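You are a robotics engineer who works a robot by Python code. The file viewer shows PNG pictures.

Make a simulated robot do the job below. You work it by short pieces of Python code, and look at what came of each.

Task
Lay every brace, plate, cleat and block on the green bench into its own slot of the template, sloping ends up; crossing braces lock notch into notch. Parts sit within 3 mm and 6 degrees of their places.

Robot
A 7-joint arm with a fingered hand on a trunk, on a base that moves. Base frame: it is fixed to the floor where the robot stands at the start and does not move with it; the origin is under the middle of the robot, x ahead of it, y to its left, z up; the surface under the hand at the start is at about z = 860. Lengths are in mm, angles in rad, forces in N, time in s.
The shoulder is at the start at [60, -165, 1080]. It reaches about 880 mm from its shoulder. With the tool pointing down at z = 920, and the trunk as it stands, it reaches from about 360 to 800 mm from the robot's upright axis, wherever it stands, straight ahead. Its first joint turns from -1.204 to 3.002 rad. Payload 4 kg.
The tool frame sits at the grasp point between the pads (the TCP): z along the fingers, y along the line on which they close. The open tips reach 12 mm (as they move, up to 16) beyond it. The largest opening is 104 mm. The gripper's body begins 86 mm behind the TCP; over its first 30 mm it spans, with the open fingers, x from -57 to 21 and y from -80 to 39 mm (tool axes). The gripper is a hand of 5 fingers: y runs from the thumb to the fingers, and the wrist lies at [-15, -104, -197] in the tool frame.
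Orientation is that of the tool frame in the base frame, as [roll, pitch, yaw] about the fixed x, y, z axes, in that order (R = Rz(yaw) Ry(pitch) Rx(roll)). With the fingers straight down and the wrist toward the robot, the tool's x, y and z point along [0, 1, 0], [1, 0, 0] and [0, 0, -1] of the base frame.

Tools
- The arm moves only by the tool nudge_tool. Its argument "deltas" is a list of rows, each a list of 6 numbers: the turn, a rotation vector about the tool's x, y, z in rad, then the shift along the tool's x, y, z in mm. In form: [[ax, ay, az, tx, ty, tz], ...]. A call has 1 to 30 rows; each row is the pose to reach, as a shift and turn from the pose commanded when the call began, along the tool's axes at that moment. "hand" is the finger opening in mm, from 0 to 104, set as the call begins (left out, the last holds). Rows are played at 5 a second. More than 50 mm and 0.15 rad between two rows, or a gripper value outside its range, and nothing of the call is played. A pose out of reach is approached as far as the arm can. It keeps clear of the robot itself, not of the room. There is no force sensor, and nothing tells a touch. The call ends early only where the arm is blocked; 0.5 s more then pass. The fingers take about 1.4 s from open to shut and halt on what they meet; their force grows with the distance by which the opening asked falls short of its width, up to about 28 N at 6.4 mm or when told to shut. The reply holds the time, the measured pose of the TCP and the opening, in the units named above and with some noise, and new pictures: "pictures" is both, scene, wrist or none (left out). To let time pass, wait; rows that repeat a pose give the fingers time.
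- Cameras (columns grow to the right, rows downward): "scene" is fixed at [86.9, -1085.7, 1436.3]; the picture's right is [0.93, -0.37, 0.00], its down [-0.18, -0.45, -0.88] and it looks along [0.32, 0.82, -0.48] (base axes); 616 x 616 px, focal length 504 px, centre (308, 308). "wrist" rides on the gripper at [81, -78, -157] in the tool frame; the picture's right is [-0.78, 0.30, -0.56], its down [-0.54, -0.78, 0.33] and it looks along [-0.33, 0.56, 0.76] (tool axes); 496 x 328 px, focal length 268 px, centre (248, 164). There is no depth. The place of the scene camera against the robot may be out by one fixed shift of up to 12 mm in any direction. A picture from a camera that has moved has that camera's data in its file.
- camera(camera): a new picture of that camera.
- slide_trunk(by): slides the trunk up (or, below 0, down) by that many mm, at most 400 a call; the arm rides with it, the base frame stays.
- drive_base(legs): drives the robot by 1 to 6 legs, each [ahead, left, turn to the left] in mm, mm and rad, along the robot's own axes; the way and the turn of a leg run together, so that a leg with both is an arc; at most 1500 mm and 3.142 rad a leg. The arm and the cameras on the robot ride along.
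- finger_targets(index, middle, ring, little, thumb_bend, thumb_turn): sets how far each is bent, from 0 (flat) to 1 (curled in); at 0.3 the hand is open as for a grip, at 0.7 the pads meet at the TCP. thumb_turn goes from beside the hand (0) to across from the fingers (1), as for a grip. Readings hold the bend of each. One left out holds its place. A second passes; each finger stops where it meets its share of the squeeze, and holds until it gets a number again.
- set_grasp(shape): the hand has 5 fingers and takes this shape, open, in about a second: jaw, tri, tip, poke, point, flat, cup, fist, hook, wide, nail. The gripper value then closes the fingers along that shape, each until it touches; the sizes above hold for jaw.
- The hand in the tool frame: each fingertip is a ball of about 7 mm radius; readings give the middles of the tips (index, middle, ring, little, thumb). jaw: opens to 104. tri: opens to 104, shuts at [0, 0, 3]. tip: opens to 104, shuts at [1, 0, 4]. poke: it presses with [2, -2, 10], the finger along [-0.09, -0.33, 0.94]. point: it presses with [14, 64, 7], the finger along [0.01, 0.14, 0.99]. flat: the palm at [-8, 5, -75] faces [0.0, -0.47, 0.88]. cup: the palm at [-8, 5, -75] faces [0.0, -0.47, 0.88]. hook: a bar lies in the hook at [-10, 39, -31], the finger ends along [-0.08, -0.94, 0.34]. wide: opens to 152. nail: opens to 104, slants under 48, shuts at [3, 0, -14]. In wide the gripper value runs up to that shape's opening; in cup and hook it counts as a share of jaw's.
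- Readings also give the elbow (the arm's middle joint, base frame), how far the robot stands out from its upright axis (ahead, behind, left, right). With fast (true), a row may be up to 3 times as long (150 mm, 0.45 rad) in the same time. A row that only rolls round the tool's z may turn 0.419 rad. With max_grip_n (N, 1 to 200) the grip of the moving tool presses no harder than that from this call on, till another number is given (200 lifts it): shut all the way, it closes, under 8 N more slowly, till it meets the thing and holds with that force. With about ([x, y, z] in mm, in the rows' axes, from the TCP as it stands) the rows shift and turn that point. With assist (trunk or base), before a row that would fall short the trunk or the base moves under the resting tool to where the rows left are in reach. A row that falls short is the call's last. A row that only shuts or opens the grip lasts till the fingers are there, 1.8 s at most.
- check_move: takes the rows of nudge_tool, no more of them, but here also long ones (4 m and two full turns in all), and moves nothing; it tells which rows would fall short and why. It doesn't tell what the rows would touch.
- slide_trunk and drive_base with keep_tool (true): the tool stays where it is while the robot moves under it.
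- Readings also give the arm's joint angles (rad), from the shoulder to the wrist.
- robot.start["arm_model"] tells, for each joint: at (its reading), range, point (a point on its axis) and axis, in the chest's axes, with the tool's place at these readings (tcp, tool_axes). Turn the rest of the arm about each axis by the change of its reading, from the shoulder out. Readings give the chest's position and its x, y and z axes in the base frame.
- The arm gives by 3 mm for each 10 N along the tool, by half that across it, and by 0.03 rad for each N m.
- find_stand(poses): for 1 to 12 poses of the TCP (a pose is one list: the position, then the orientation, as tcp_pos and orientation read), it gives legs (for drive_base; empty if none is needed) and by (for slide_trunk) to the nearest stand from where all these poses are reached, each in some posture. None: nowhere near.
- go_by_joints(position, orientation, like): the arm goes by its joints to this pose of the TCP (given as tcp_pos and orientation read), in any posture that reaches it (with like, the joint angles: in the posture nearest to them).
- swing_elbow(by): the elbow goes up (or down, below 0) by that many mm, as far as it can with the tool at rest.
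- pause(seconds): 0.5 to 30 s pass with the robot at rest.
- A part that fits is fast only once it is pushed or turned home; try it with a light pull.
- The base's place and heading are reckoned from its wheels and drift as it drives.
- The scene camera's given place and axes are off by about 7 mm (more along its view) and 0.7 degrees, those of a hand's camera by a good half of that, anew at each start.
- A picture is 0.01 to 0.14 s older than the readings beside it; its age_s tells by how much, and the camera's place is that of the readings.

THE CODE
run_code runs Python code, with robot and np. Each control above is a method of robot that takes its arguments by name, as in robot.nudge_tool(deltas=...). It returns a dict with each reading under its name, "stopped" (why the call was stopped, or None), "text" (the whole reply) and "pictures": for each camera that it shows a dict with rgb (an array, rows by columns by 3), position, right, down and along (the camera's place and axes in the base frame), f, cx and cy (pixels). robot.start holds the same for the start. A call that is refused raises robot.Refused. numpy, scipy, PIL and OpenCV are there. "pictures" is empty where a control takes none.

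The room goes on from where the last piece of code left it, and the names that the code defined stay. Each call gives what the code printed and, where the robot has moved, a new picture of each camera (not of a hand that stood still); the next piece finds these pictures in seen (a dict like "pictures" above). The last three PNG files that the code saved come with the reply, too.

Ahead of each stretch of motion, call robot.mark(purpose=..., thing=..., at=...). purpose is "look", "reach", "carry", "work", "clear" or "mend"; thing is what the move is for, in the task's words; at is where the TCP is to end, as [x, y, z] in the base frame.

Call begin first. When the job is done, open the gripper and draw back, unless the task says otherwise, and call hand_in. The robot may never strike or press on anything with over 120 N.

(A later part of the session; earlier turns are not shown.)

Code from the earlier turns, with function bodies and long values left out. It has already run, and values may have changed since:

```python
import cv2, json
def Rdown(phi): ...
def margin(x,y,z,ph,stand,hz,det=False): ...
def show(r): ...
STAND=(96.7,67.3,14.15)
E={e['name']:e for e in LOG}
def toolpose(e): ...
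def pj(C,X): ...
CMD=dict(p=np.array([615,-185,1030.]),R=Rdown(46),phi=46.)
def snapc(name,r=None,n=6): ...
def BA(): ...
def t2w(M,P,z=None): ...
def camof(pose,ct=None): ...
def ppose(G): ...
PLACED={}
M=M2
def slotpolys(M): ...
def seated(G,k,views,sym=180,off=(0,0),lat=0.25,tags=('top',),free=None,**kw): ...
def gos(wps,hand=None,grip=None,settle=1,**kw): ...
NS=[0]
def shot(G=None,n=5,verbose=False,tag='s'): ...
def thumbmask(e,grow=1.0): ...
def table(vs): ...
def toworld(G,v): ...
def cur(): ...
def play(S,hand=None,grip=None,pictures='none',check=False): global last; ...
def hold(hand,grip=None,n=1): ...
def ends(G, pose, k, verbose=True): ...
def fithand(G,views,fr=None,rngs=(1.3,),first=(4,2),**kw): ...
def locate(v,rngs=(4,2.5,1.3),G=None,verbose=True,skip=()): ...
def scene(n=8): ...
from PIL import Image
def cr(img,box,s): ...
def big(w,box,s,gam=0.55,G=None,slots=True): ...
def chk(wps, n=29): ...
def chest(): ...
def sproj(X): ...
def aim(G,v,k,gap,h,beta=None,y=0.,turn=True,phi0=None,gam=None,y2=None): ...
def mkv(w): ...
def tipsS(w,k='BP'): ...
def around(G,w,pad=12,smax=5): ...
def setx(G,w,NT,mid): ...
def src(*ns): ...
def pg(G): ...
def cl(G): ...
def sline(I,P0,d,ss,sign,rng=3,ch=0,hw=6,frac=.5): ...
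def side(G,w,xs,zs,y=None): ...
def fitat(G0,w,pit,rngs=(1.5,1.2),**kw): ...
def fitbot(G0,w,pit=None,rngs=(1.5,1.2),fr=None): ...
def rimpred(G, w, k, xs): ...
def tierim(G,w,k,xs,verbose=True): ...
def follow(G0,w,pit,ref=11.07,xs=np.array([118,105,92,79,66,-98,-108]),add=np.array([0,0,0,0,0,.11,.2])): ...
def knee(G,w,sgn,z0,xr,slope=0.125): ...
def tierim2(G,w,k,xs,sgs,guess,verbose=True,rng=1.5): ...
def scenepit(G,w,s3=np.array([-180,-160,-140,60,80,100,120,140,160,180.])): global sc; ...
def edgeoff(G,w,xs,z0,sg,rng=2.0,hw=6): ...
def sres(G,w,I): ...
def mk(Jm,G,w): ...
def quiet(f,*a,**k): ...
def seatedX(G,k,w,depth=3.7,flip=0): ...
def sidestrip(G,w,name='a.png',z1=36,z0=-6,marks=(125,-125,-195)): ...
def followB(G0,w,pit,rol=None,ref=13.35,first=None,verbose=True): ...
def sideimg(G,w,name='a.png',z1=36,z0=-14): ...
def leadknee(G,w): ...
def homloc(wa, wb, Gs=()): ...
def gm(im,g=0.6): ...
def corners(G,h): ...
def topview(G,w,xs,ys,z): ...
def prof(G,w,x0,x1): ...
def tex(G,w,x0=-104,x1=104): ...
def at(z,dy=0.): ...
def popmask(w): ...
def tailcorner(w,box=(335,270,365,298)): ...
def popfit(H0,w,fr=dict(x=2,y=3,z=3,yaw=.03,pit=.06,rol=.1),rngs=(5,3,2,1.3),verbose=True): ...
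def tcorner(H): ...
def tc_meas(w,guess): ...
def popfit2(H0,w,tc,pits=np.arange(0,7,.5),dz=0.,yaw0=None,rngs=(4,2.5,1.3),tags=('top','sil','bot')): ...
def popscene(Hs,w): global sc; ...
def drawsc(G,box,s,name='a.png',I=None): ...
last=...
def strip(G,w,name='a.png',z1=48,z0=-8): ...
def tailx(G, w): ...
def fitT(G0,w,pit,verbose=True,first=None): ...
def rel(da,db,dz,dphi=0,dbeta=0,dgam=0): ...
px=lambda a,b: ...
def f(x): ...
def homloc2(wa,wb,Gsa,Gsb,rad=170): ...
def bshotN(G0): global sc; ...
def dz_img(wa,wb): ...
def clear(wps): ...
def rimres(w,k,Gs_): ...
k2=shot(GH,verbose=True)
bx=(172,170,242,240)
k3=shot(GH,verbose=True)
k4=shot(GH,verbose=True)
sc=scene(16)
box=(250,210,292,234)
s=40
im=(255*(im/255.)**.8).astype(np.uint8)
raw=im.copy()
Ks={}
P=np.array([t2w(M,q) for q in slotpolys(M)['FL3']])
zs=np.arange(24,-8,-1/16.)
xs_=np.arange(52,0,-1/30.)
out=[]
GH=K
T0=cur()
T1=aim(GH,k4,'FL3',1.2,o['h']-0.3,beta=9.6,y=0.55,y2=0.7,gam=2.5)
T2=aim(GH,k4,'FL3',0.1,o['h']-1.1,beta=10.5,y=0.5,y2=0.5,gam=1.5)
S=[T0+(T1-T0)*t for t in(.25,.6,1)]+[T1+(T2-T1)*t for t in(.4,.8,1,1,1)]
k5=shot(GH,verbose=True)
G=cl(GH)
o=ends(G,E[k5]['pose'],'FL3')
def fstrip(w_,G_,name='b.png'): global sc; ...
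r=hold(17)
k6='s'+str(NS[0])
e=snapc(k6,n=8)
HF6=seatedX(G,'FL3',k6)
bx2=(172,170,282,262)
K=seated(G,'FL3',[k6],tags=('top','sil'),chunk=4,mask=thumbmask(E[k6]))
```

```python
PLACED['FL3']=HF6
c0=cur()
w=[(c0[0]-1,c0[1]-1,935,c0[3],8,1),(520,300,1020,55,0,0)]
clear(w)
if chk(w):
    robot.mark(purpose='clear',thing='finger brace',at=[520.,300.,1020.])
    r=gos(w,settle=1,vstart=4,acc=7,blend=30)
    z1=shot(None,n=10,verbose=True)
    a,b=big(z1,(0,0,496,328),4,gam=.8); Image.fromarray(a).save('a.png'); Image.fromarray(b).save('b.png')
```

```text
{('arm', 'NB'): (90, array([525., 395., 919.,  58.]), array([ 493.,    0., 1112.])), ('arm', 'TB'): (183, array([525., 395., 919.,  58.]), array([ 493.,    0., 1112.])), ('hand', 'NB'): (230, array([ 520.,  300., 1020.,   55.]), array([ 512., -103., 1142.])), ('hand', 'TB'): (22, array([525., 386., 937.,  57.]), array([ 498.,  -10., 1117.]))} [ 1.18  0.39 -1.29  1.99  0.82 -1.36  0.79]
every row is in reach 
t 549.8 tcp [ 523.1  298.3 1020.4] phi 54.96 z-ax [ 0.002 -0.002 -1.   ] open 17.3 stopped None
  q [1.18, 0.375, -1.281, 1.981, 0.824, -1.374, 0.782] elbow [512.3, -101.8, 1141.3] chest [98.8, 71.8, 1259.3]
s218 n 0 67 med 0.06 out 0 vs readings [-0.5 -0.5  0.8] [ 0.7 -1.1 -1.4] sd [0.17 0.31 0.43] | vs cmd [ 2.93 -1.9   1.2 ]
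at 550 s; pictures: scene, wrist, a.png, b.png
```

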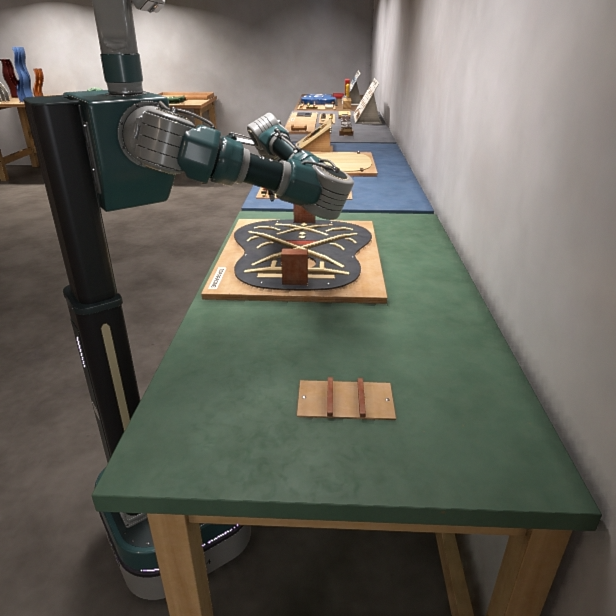

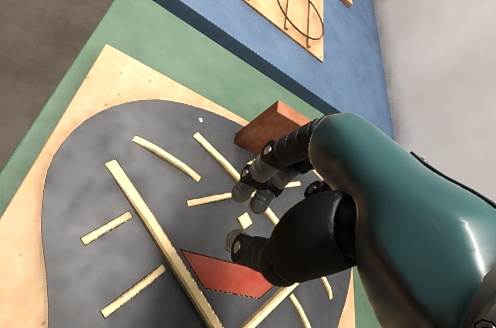

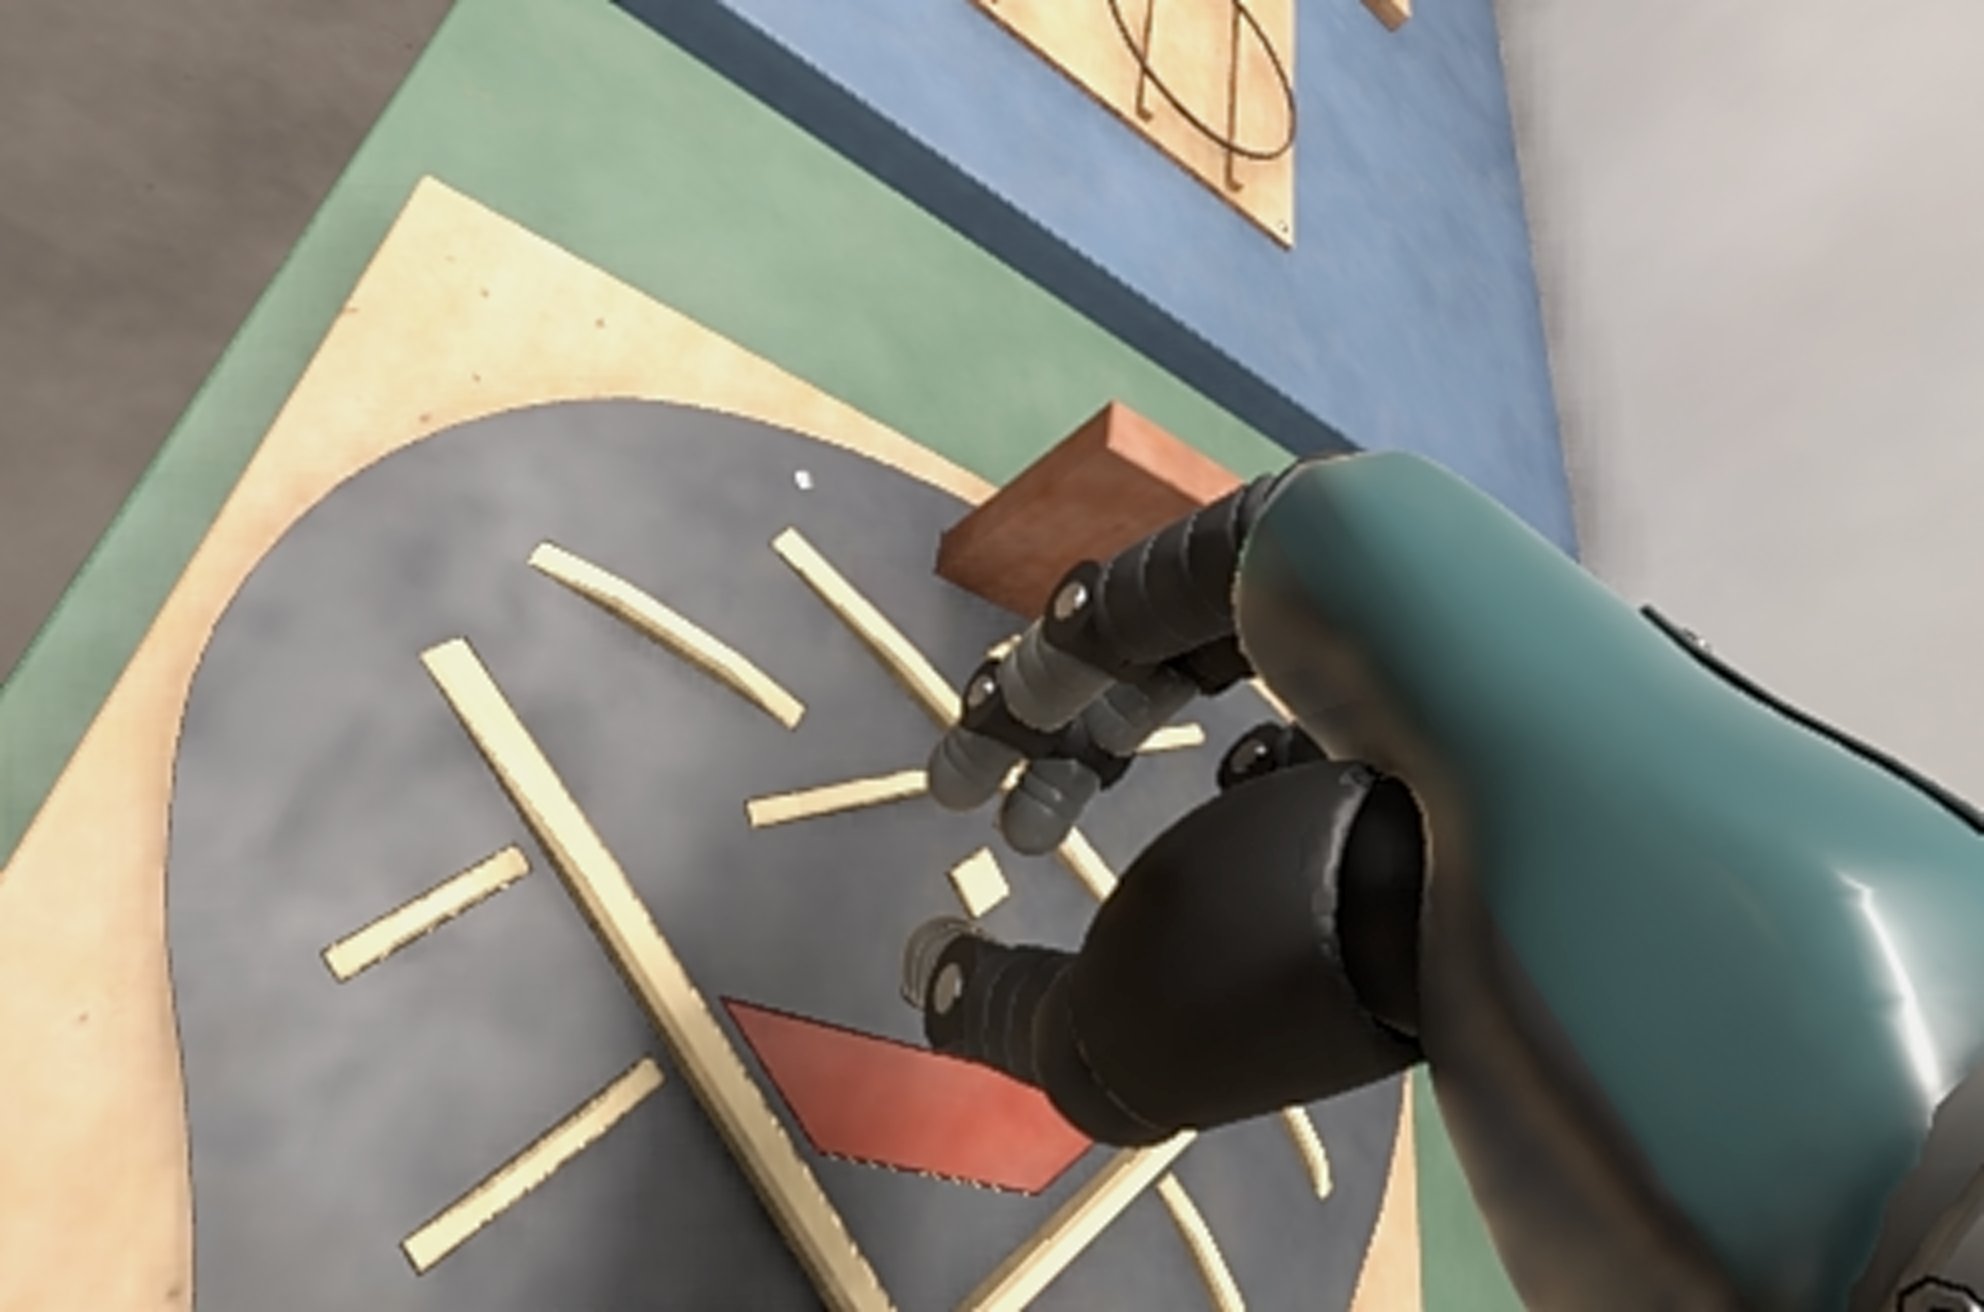

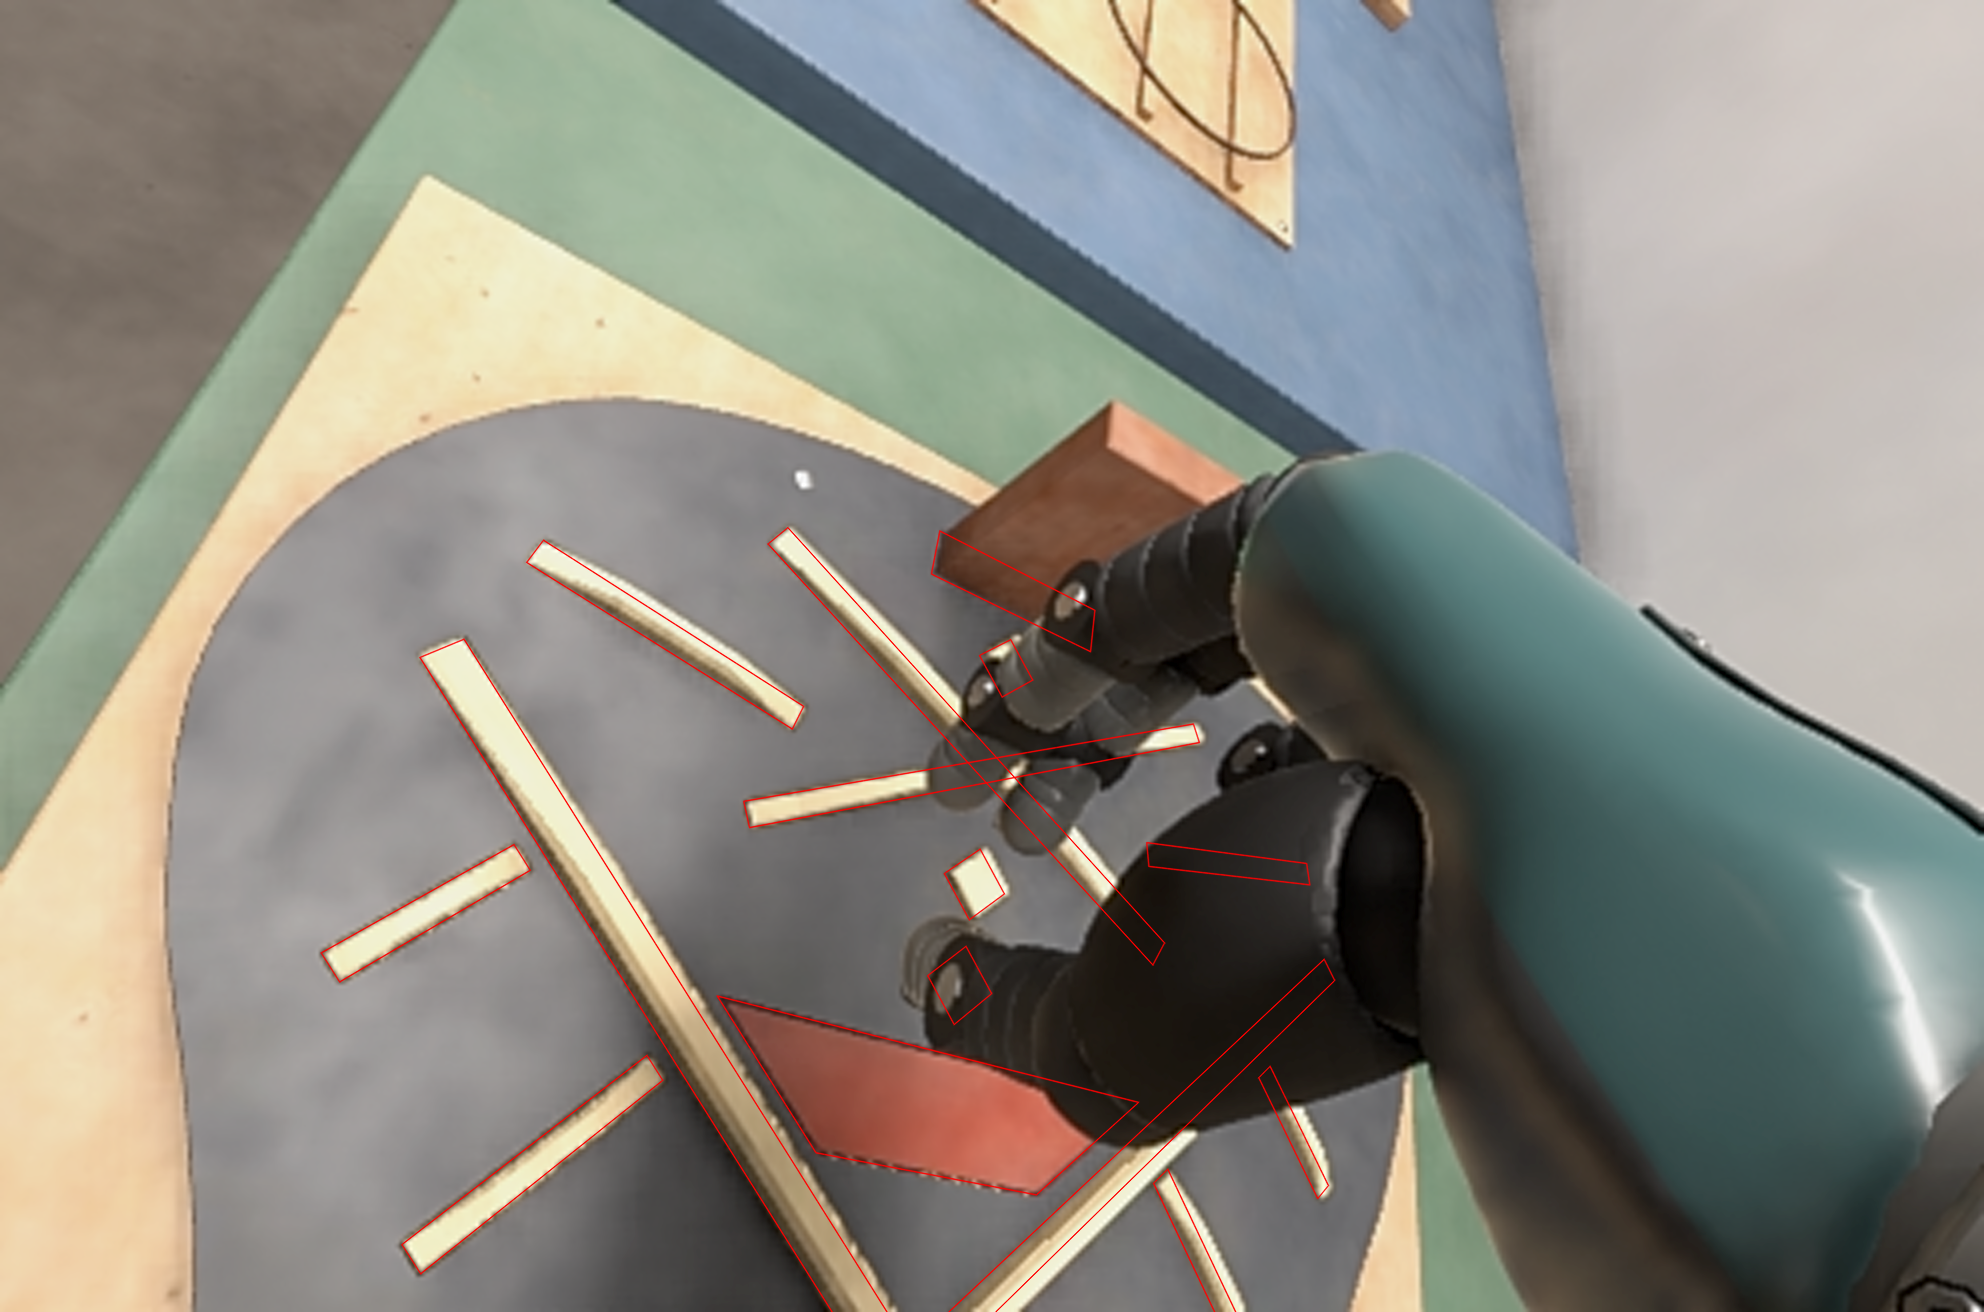

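```python
mk=mkv(z1).copy(); SP={k:np.array([t2w(M,q) for q in P]) for k,P in slotpolys(M).items()}
hand=np.ones((328,496),np.uint8); cv2.fillPoly(hand,[np.array([(200,255),(240,160),(310,112),(360,110),(496,200),(496,328),(370,328),(355,275),(280,300),(215,295)],np.int32)],0)
res=[]
for x in (560,600,640,680,720):
  for y in (-100,-50,0,50,100,150):
    for z in (1060,1100):
      for ph in (30,45,60,75,90):
        C=camof((np.array([x,y,z],float),Rdown(ph))); n=0; seen_=[]
        for k,P in SP.items():
            pts=np.array([P[0]+(P[2]-P[0])*t for t in np.linspace(0,1,5)]); u=pj(C,pts); ok=(u[:,0]>3)&(u[:,0]<493)&(u[:,1]>3)&(u[:,1]<325)
            ok[ok]&=hand[u[ok,1].astype(int),u[ok,0].astype(int)]>0
            n+=ok.mean()*(3 if k in('FR1','FR2','FR3','CA','CB','CC','T1','T2') else 1)*400/np.linalg.norm(P.mean(0)-C[0])
        res.append((n,x,y,z,ph))
res.sort(reverse=True); hz=chest()[0][2]
for r_ in res[:8]: print(np.round(r_,1),round(float(margin(*r_[1:],STAND,hz)),2))
print(list(SP))
```

```text
[  30.4  560.   100.  1060.    45. ] 0.24
[  30.3  560.   100.  1060.    30. ] 0.2
[  30.2  600.    50.  1060.    60. ] 0.43
[  29.9  560.    50.  1060.    45. ] 0.21
[  29.6  680.   100.  1060.    75. ] 0.74
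[  29.5  600.    50.  1100.    60. ] 0.44
[  29.2  640.   100.  1060.    60. ] 0.6
[  29.2  600.   100.  1060.    45. ] 0.38
['X1', 'X2', 'T1', 'T2', 'FR1', 'FL1', 'FR2', 'FL2', 'FR3', 'FL3', 'SHR', 'SHL', 'TR', 'POP', 'NB', 'TB', 'CA', 'CB', 'CC', 'BP']
at 550 s; pictures: none, as the robot has not moved
```

```python
w=[(560,190,1055,57,0,0),(610,50,1080,62,0,0)]
clear(w)
if chk(w):
    robot.mark(purpose='clear',thing='template',at=[610.,50.,1080.])
    r=gos(w,hand=80,settle=1,vstart=6,acc=8,blend=60)
    z2=shot(None,n=12,verbose=True)
    a,b=big(z2,(0,0,400,328),4,gam=.8); Image.fromarray(a).save('a.png'); Image.fromarray(b).save('b.png')
    sc=scene(12); Image.fromarray(cr(np.clip(sc['rgb'],0,255).astype(np.uint8),(200,185,392,305),10)).save('c.png')
```

```text
{('arm', 'NB'): (138, array([ 526.,  282., 1026.,   55.]), array([ 512., -121., 1144.])), ('arm', 'TB'): (308, array([ 526.,  282., 1026.,   55.]), array([ 512., -121., 1144.])), ('hand', 'NB'): (139, array([ 610.,   50., 1080.,   62.]), array([ 420., -320., 1203.])), ('hand', 'TB'): (130, array([ 526.,  282., 1026.,   55.]), array([ 512., -121., 1144.]))} [ 1.16  1.11 -1.02  2.04  1.47 -1.16  0.04]
every row is in reach 
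t 553.0 tcp [ 610.1   45.6 1081.1] phi 62.01 z-ax [-0.001 -0.002 -1.   ] open 81.8 stopped None
  q [1.152, 1.096, -1.002, 2.04, 1.457, -1.183, 0.045] elbow [420.1, -320.3, 1200.5] chest [98.7, 68.9, 1259.6]
s219 n 0 15 med 0.02 out 0 vs readings [-0.4 -0.3 -0.4] [-0.5  0.4  0.1] sd [0.8  0.77 0.57] | vs cmd [ 0.22 -3.69  0.45]
at 553 s; pictures: scene, wrist, a.png, b.png, c.png
```

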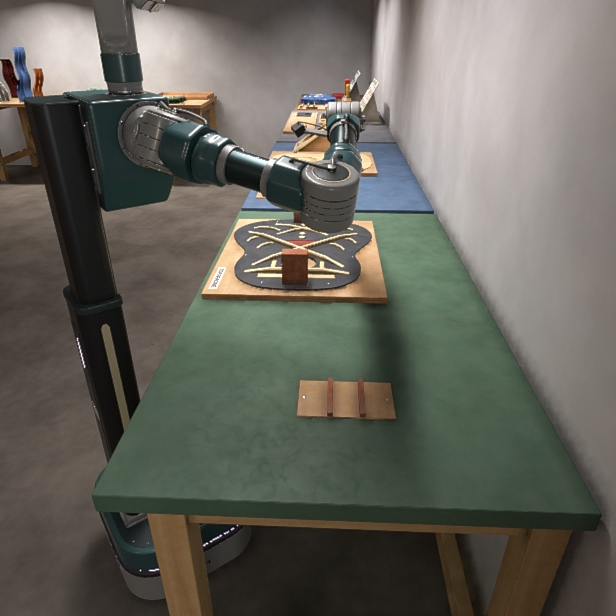

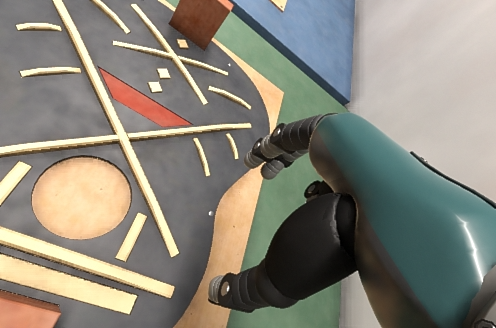

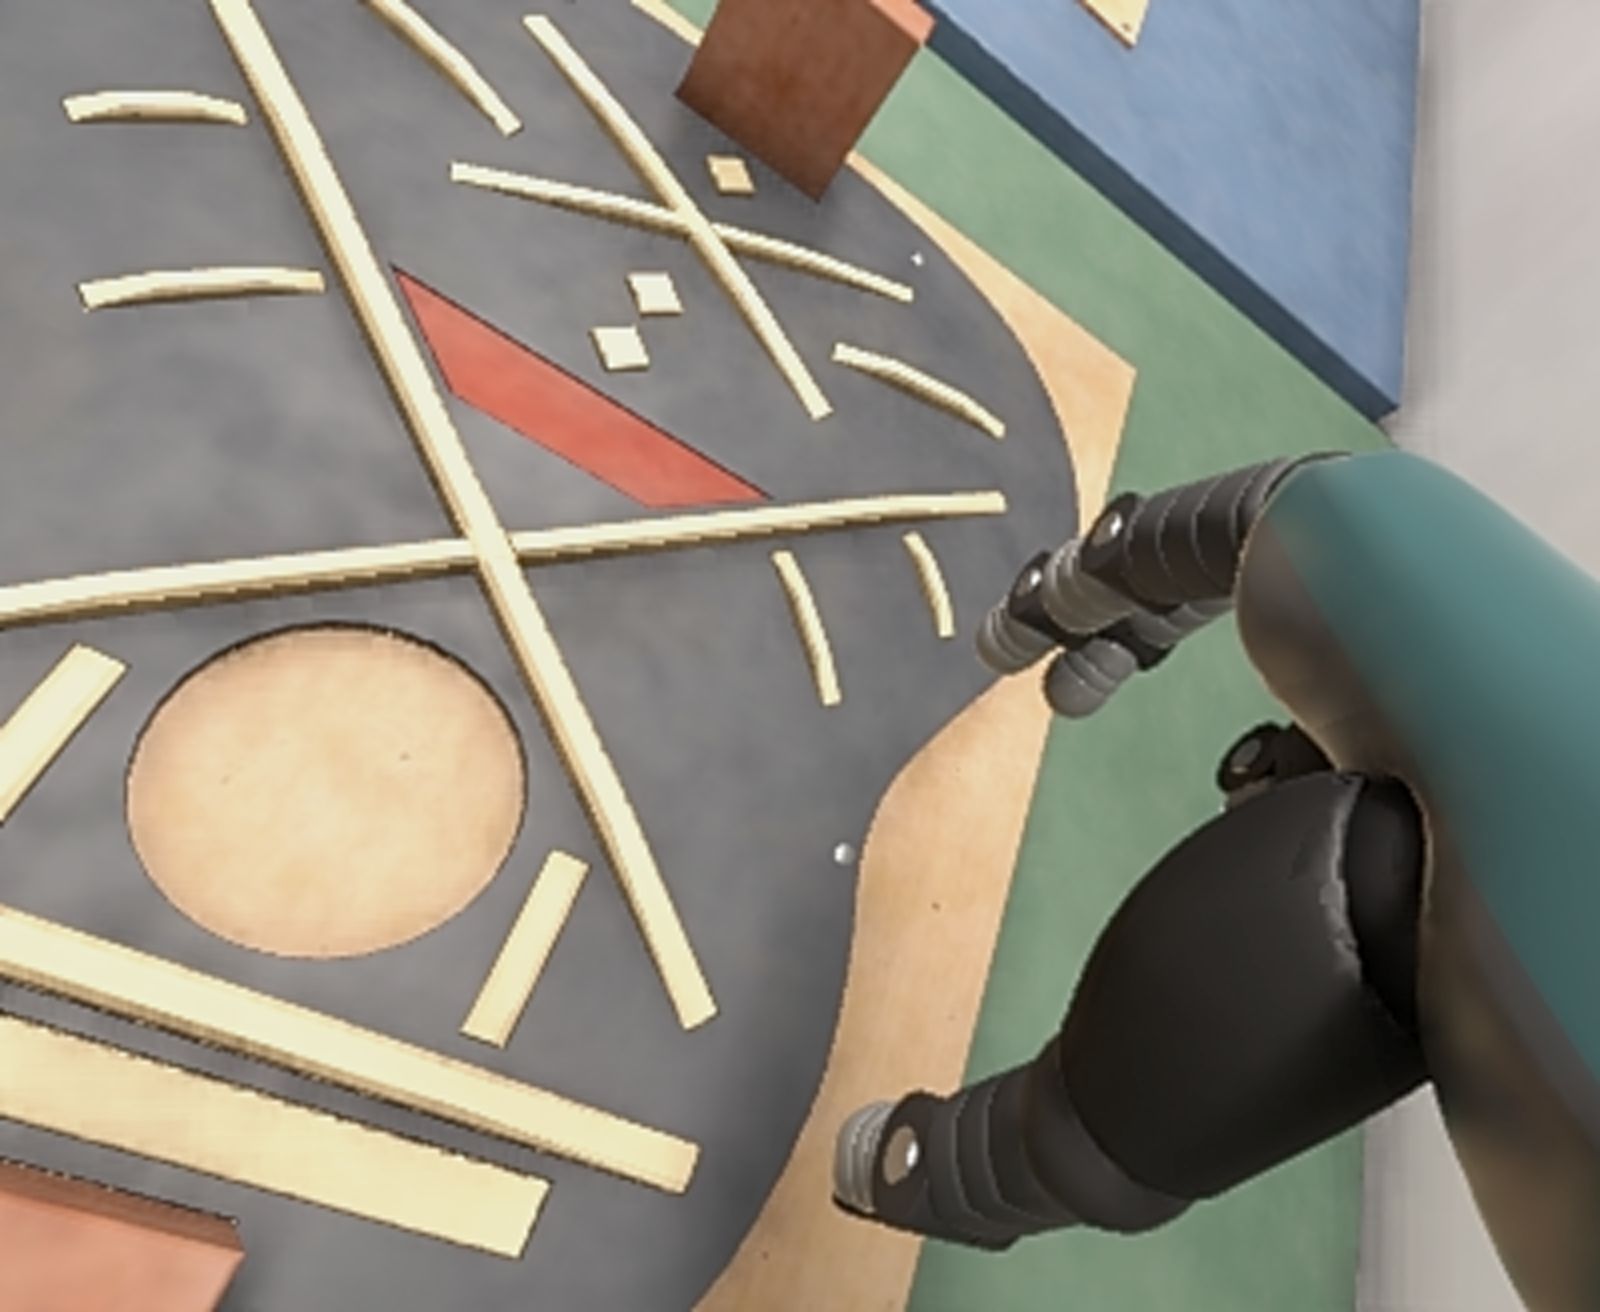

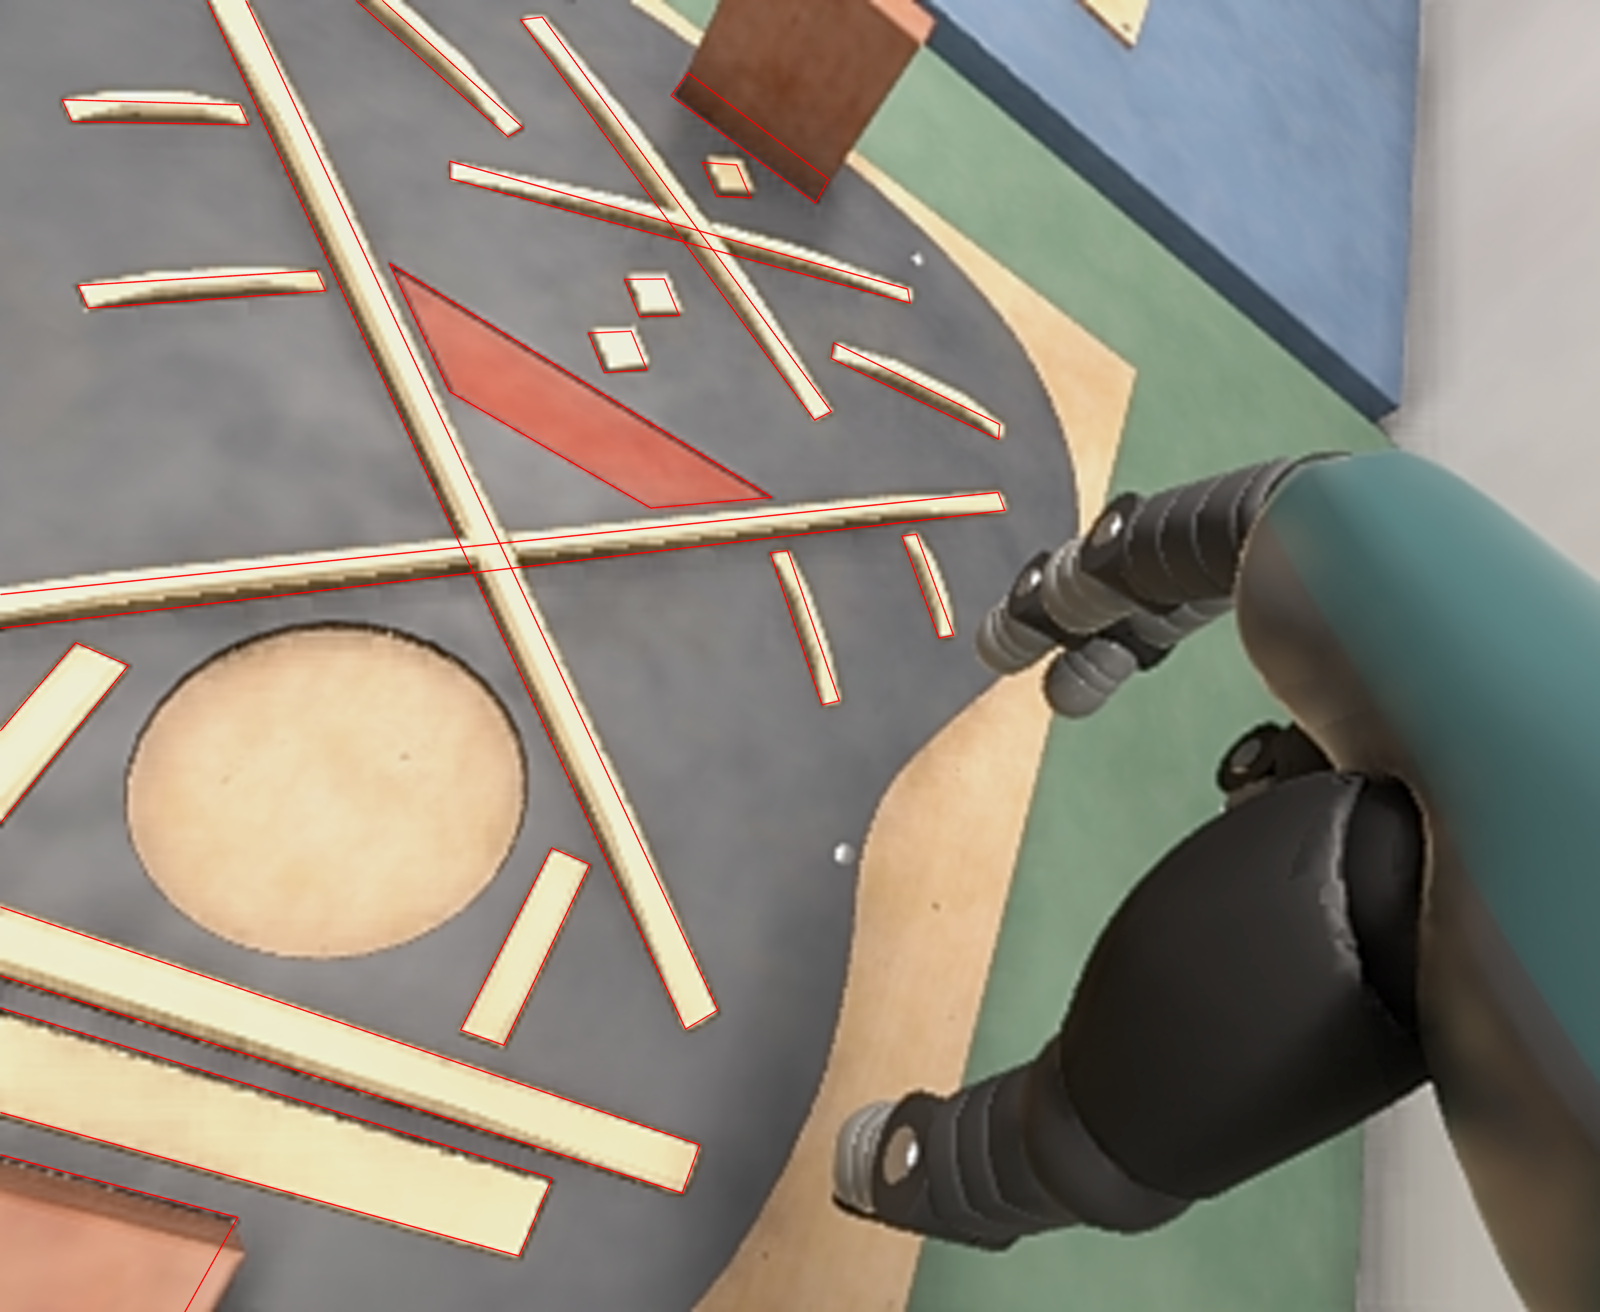

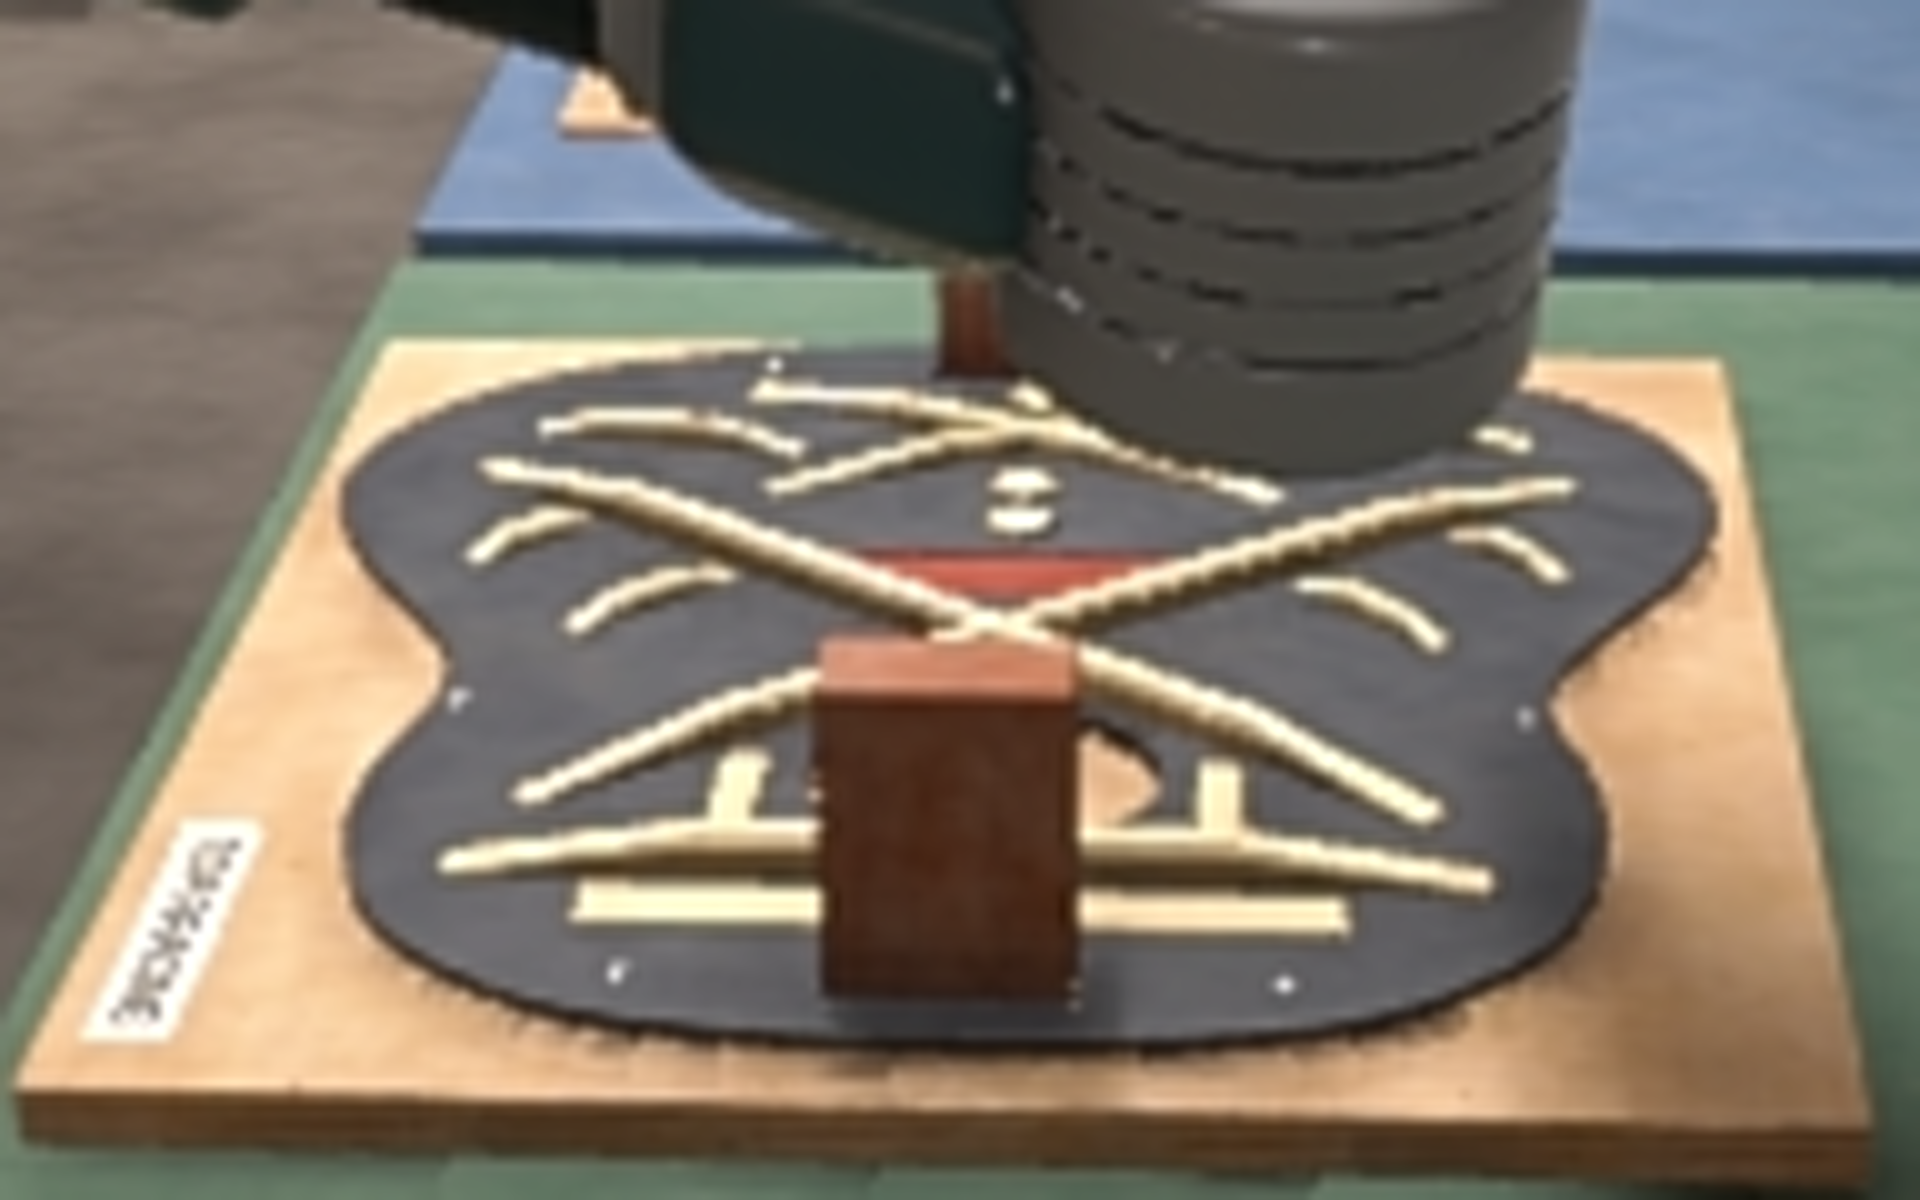

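Request:
hand_in()

```text
Handed in.
```

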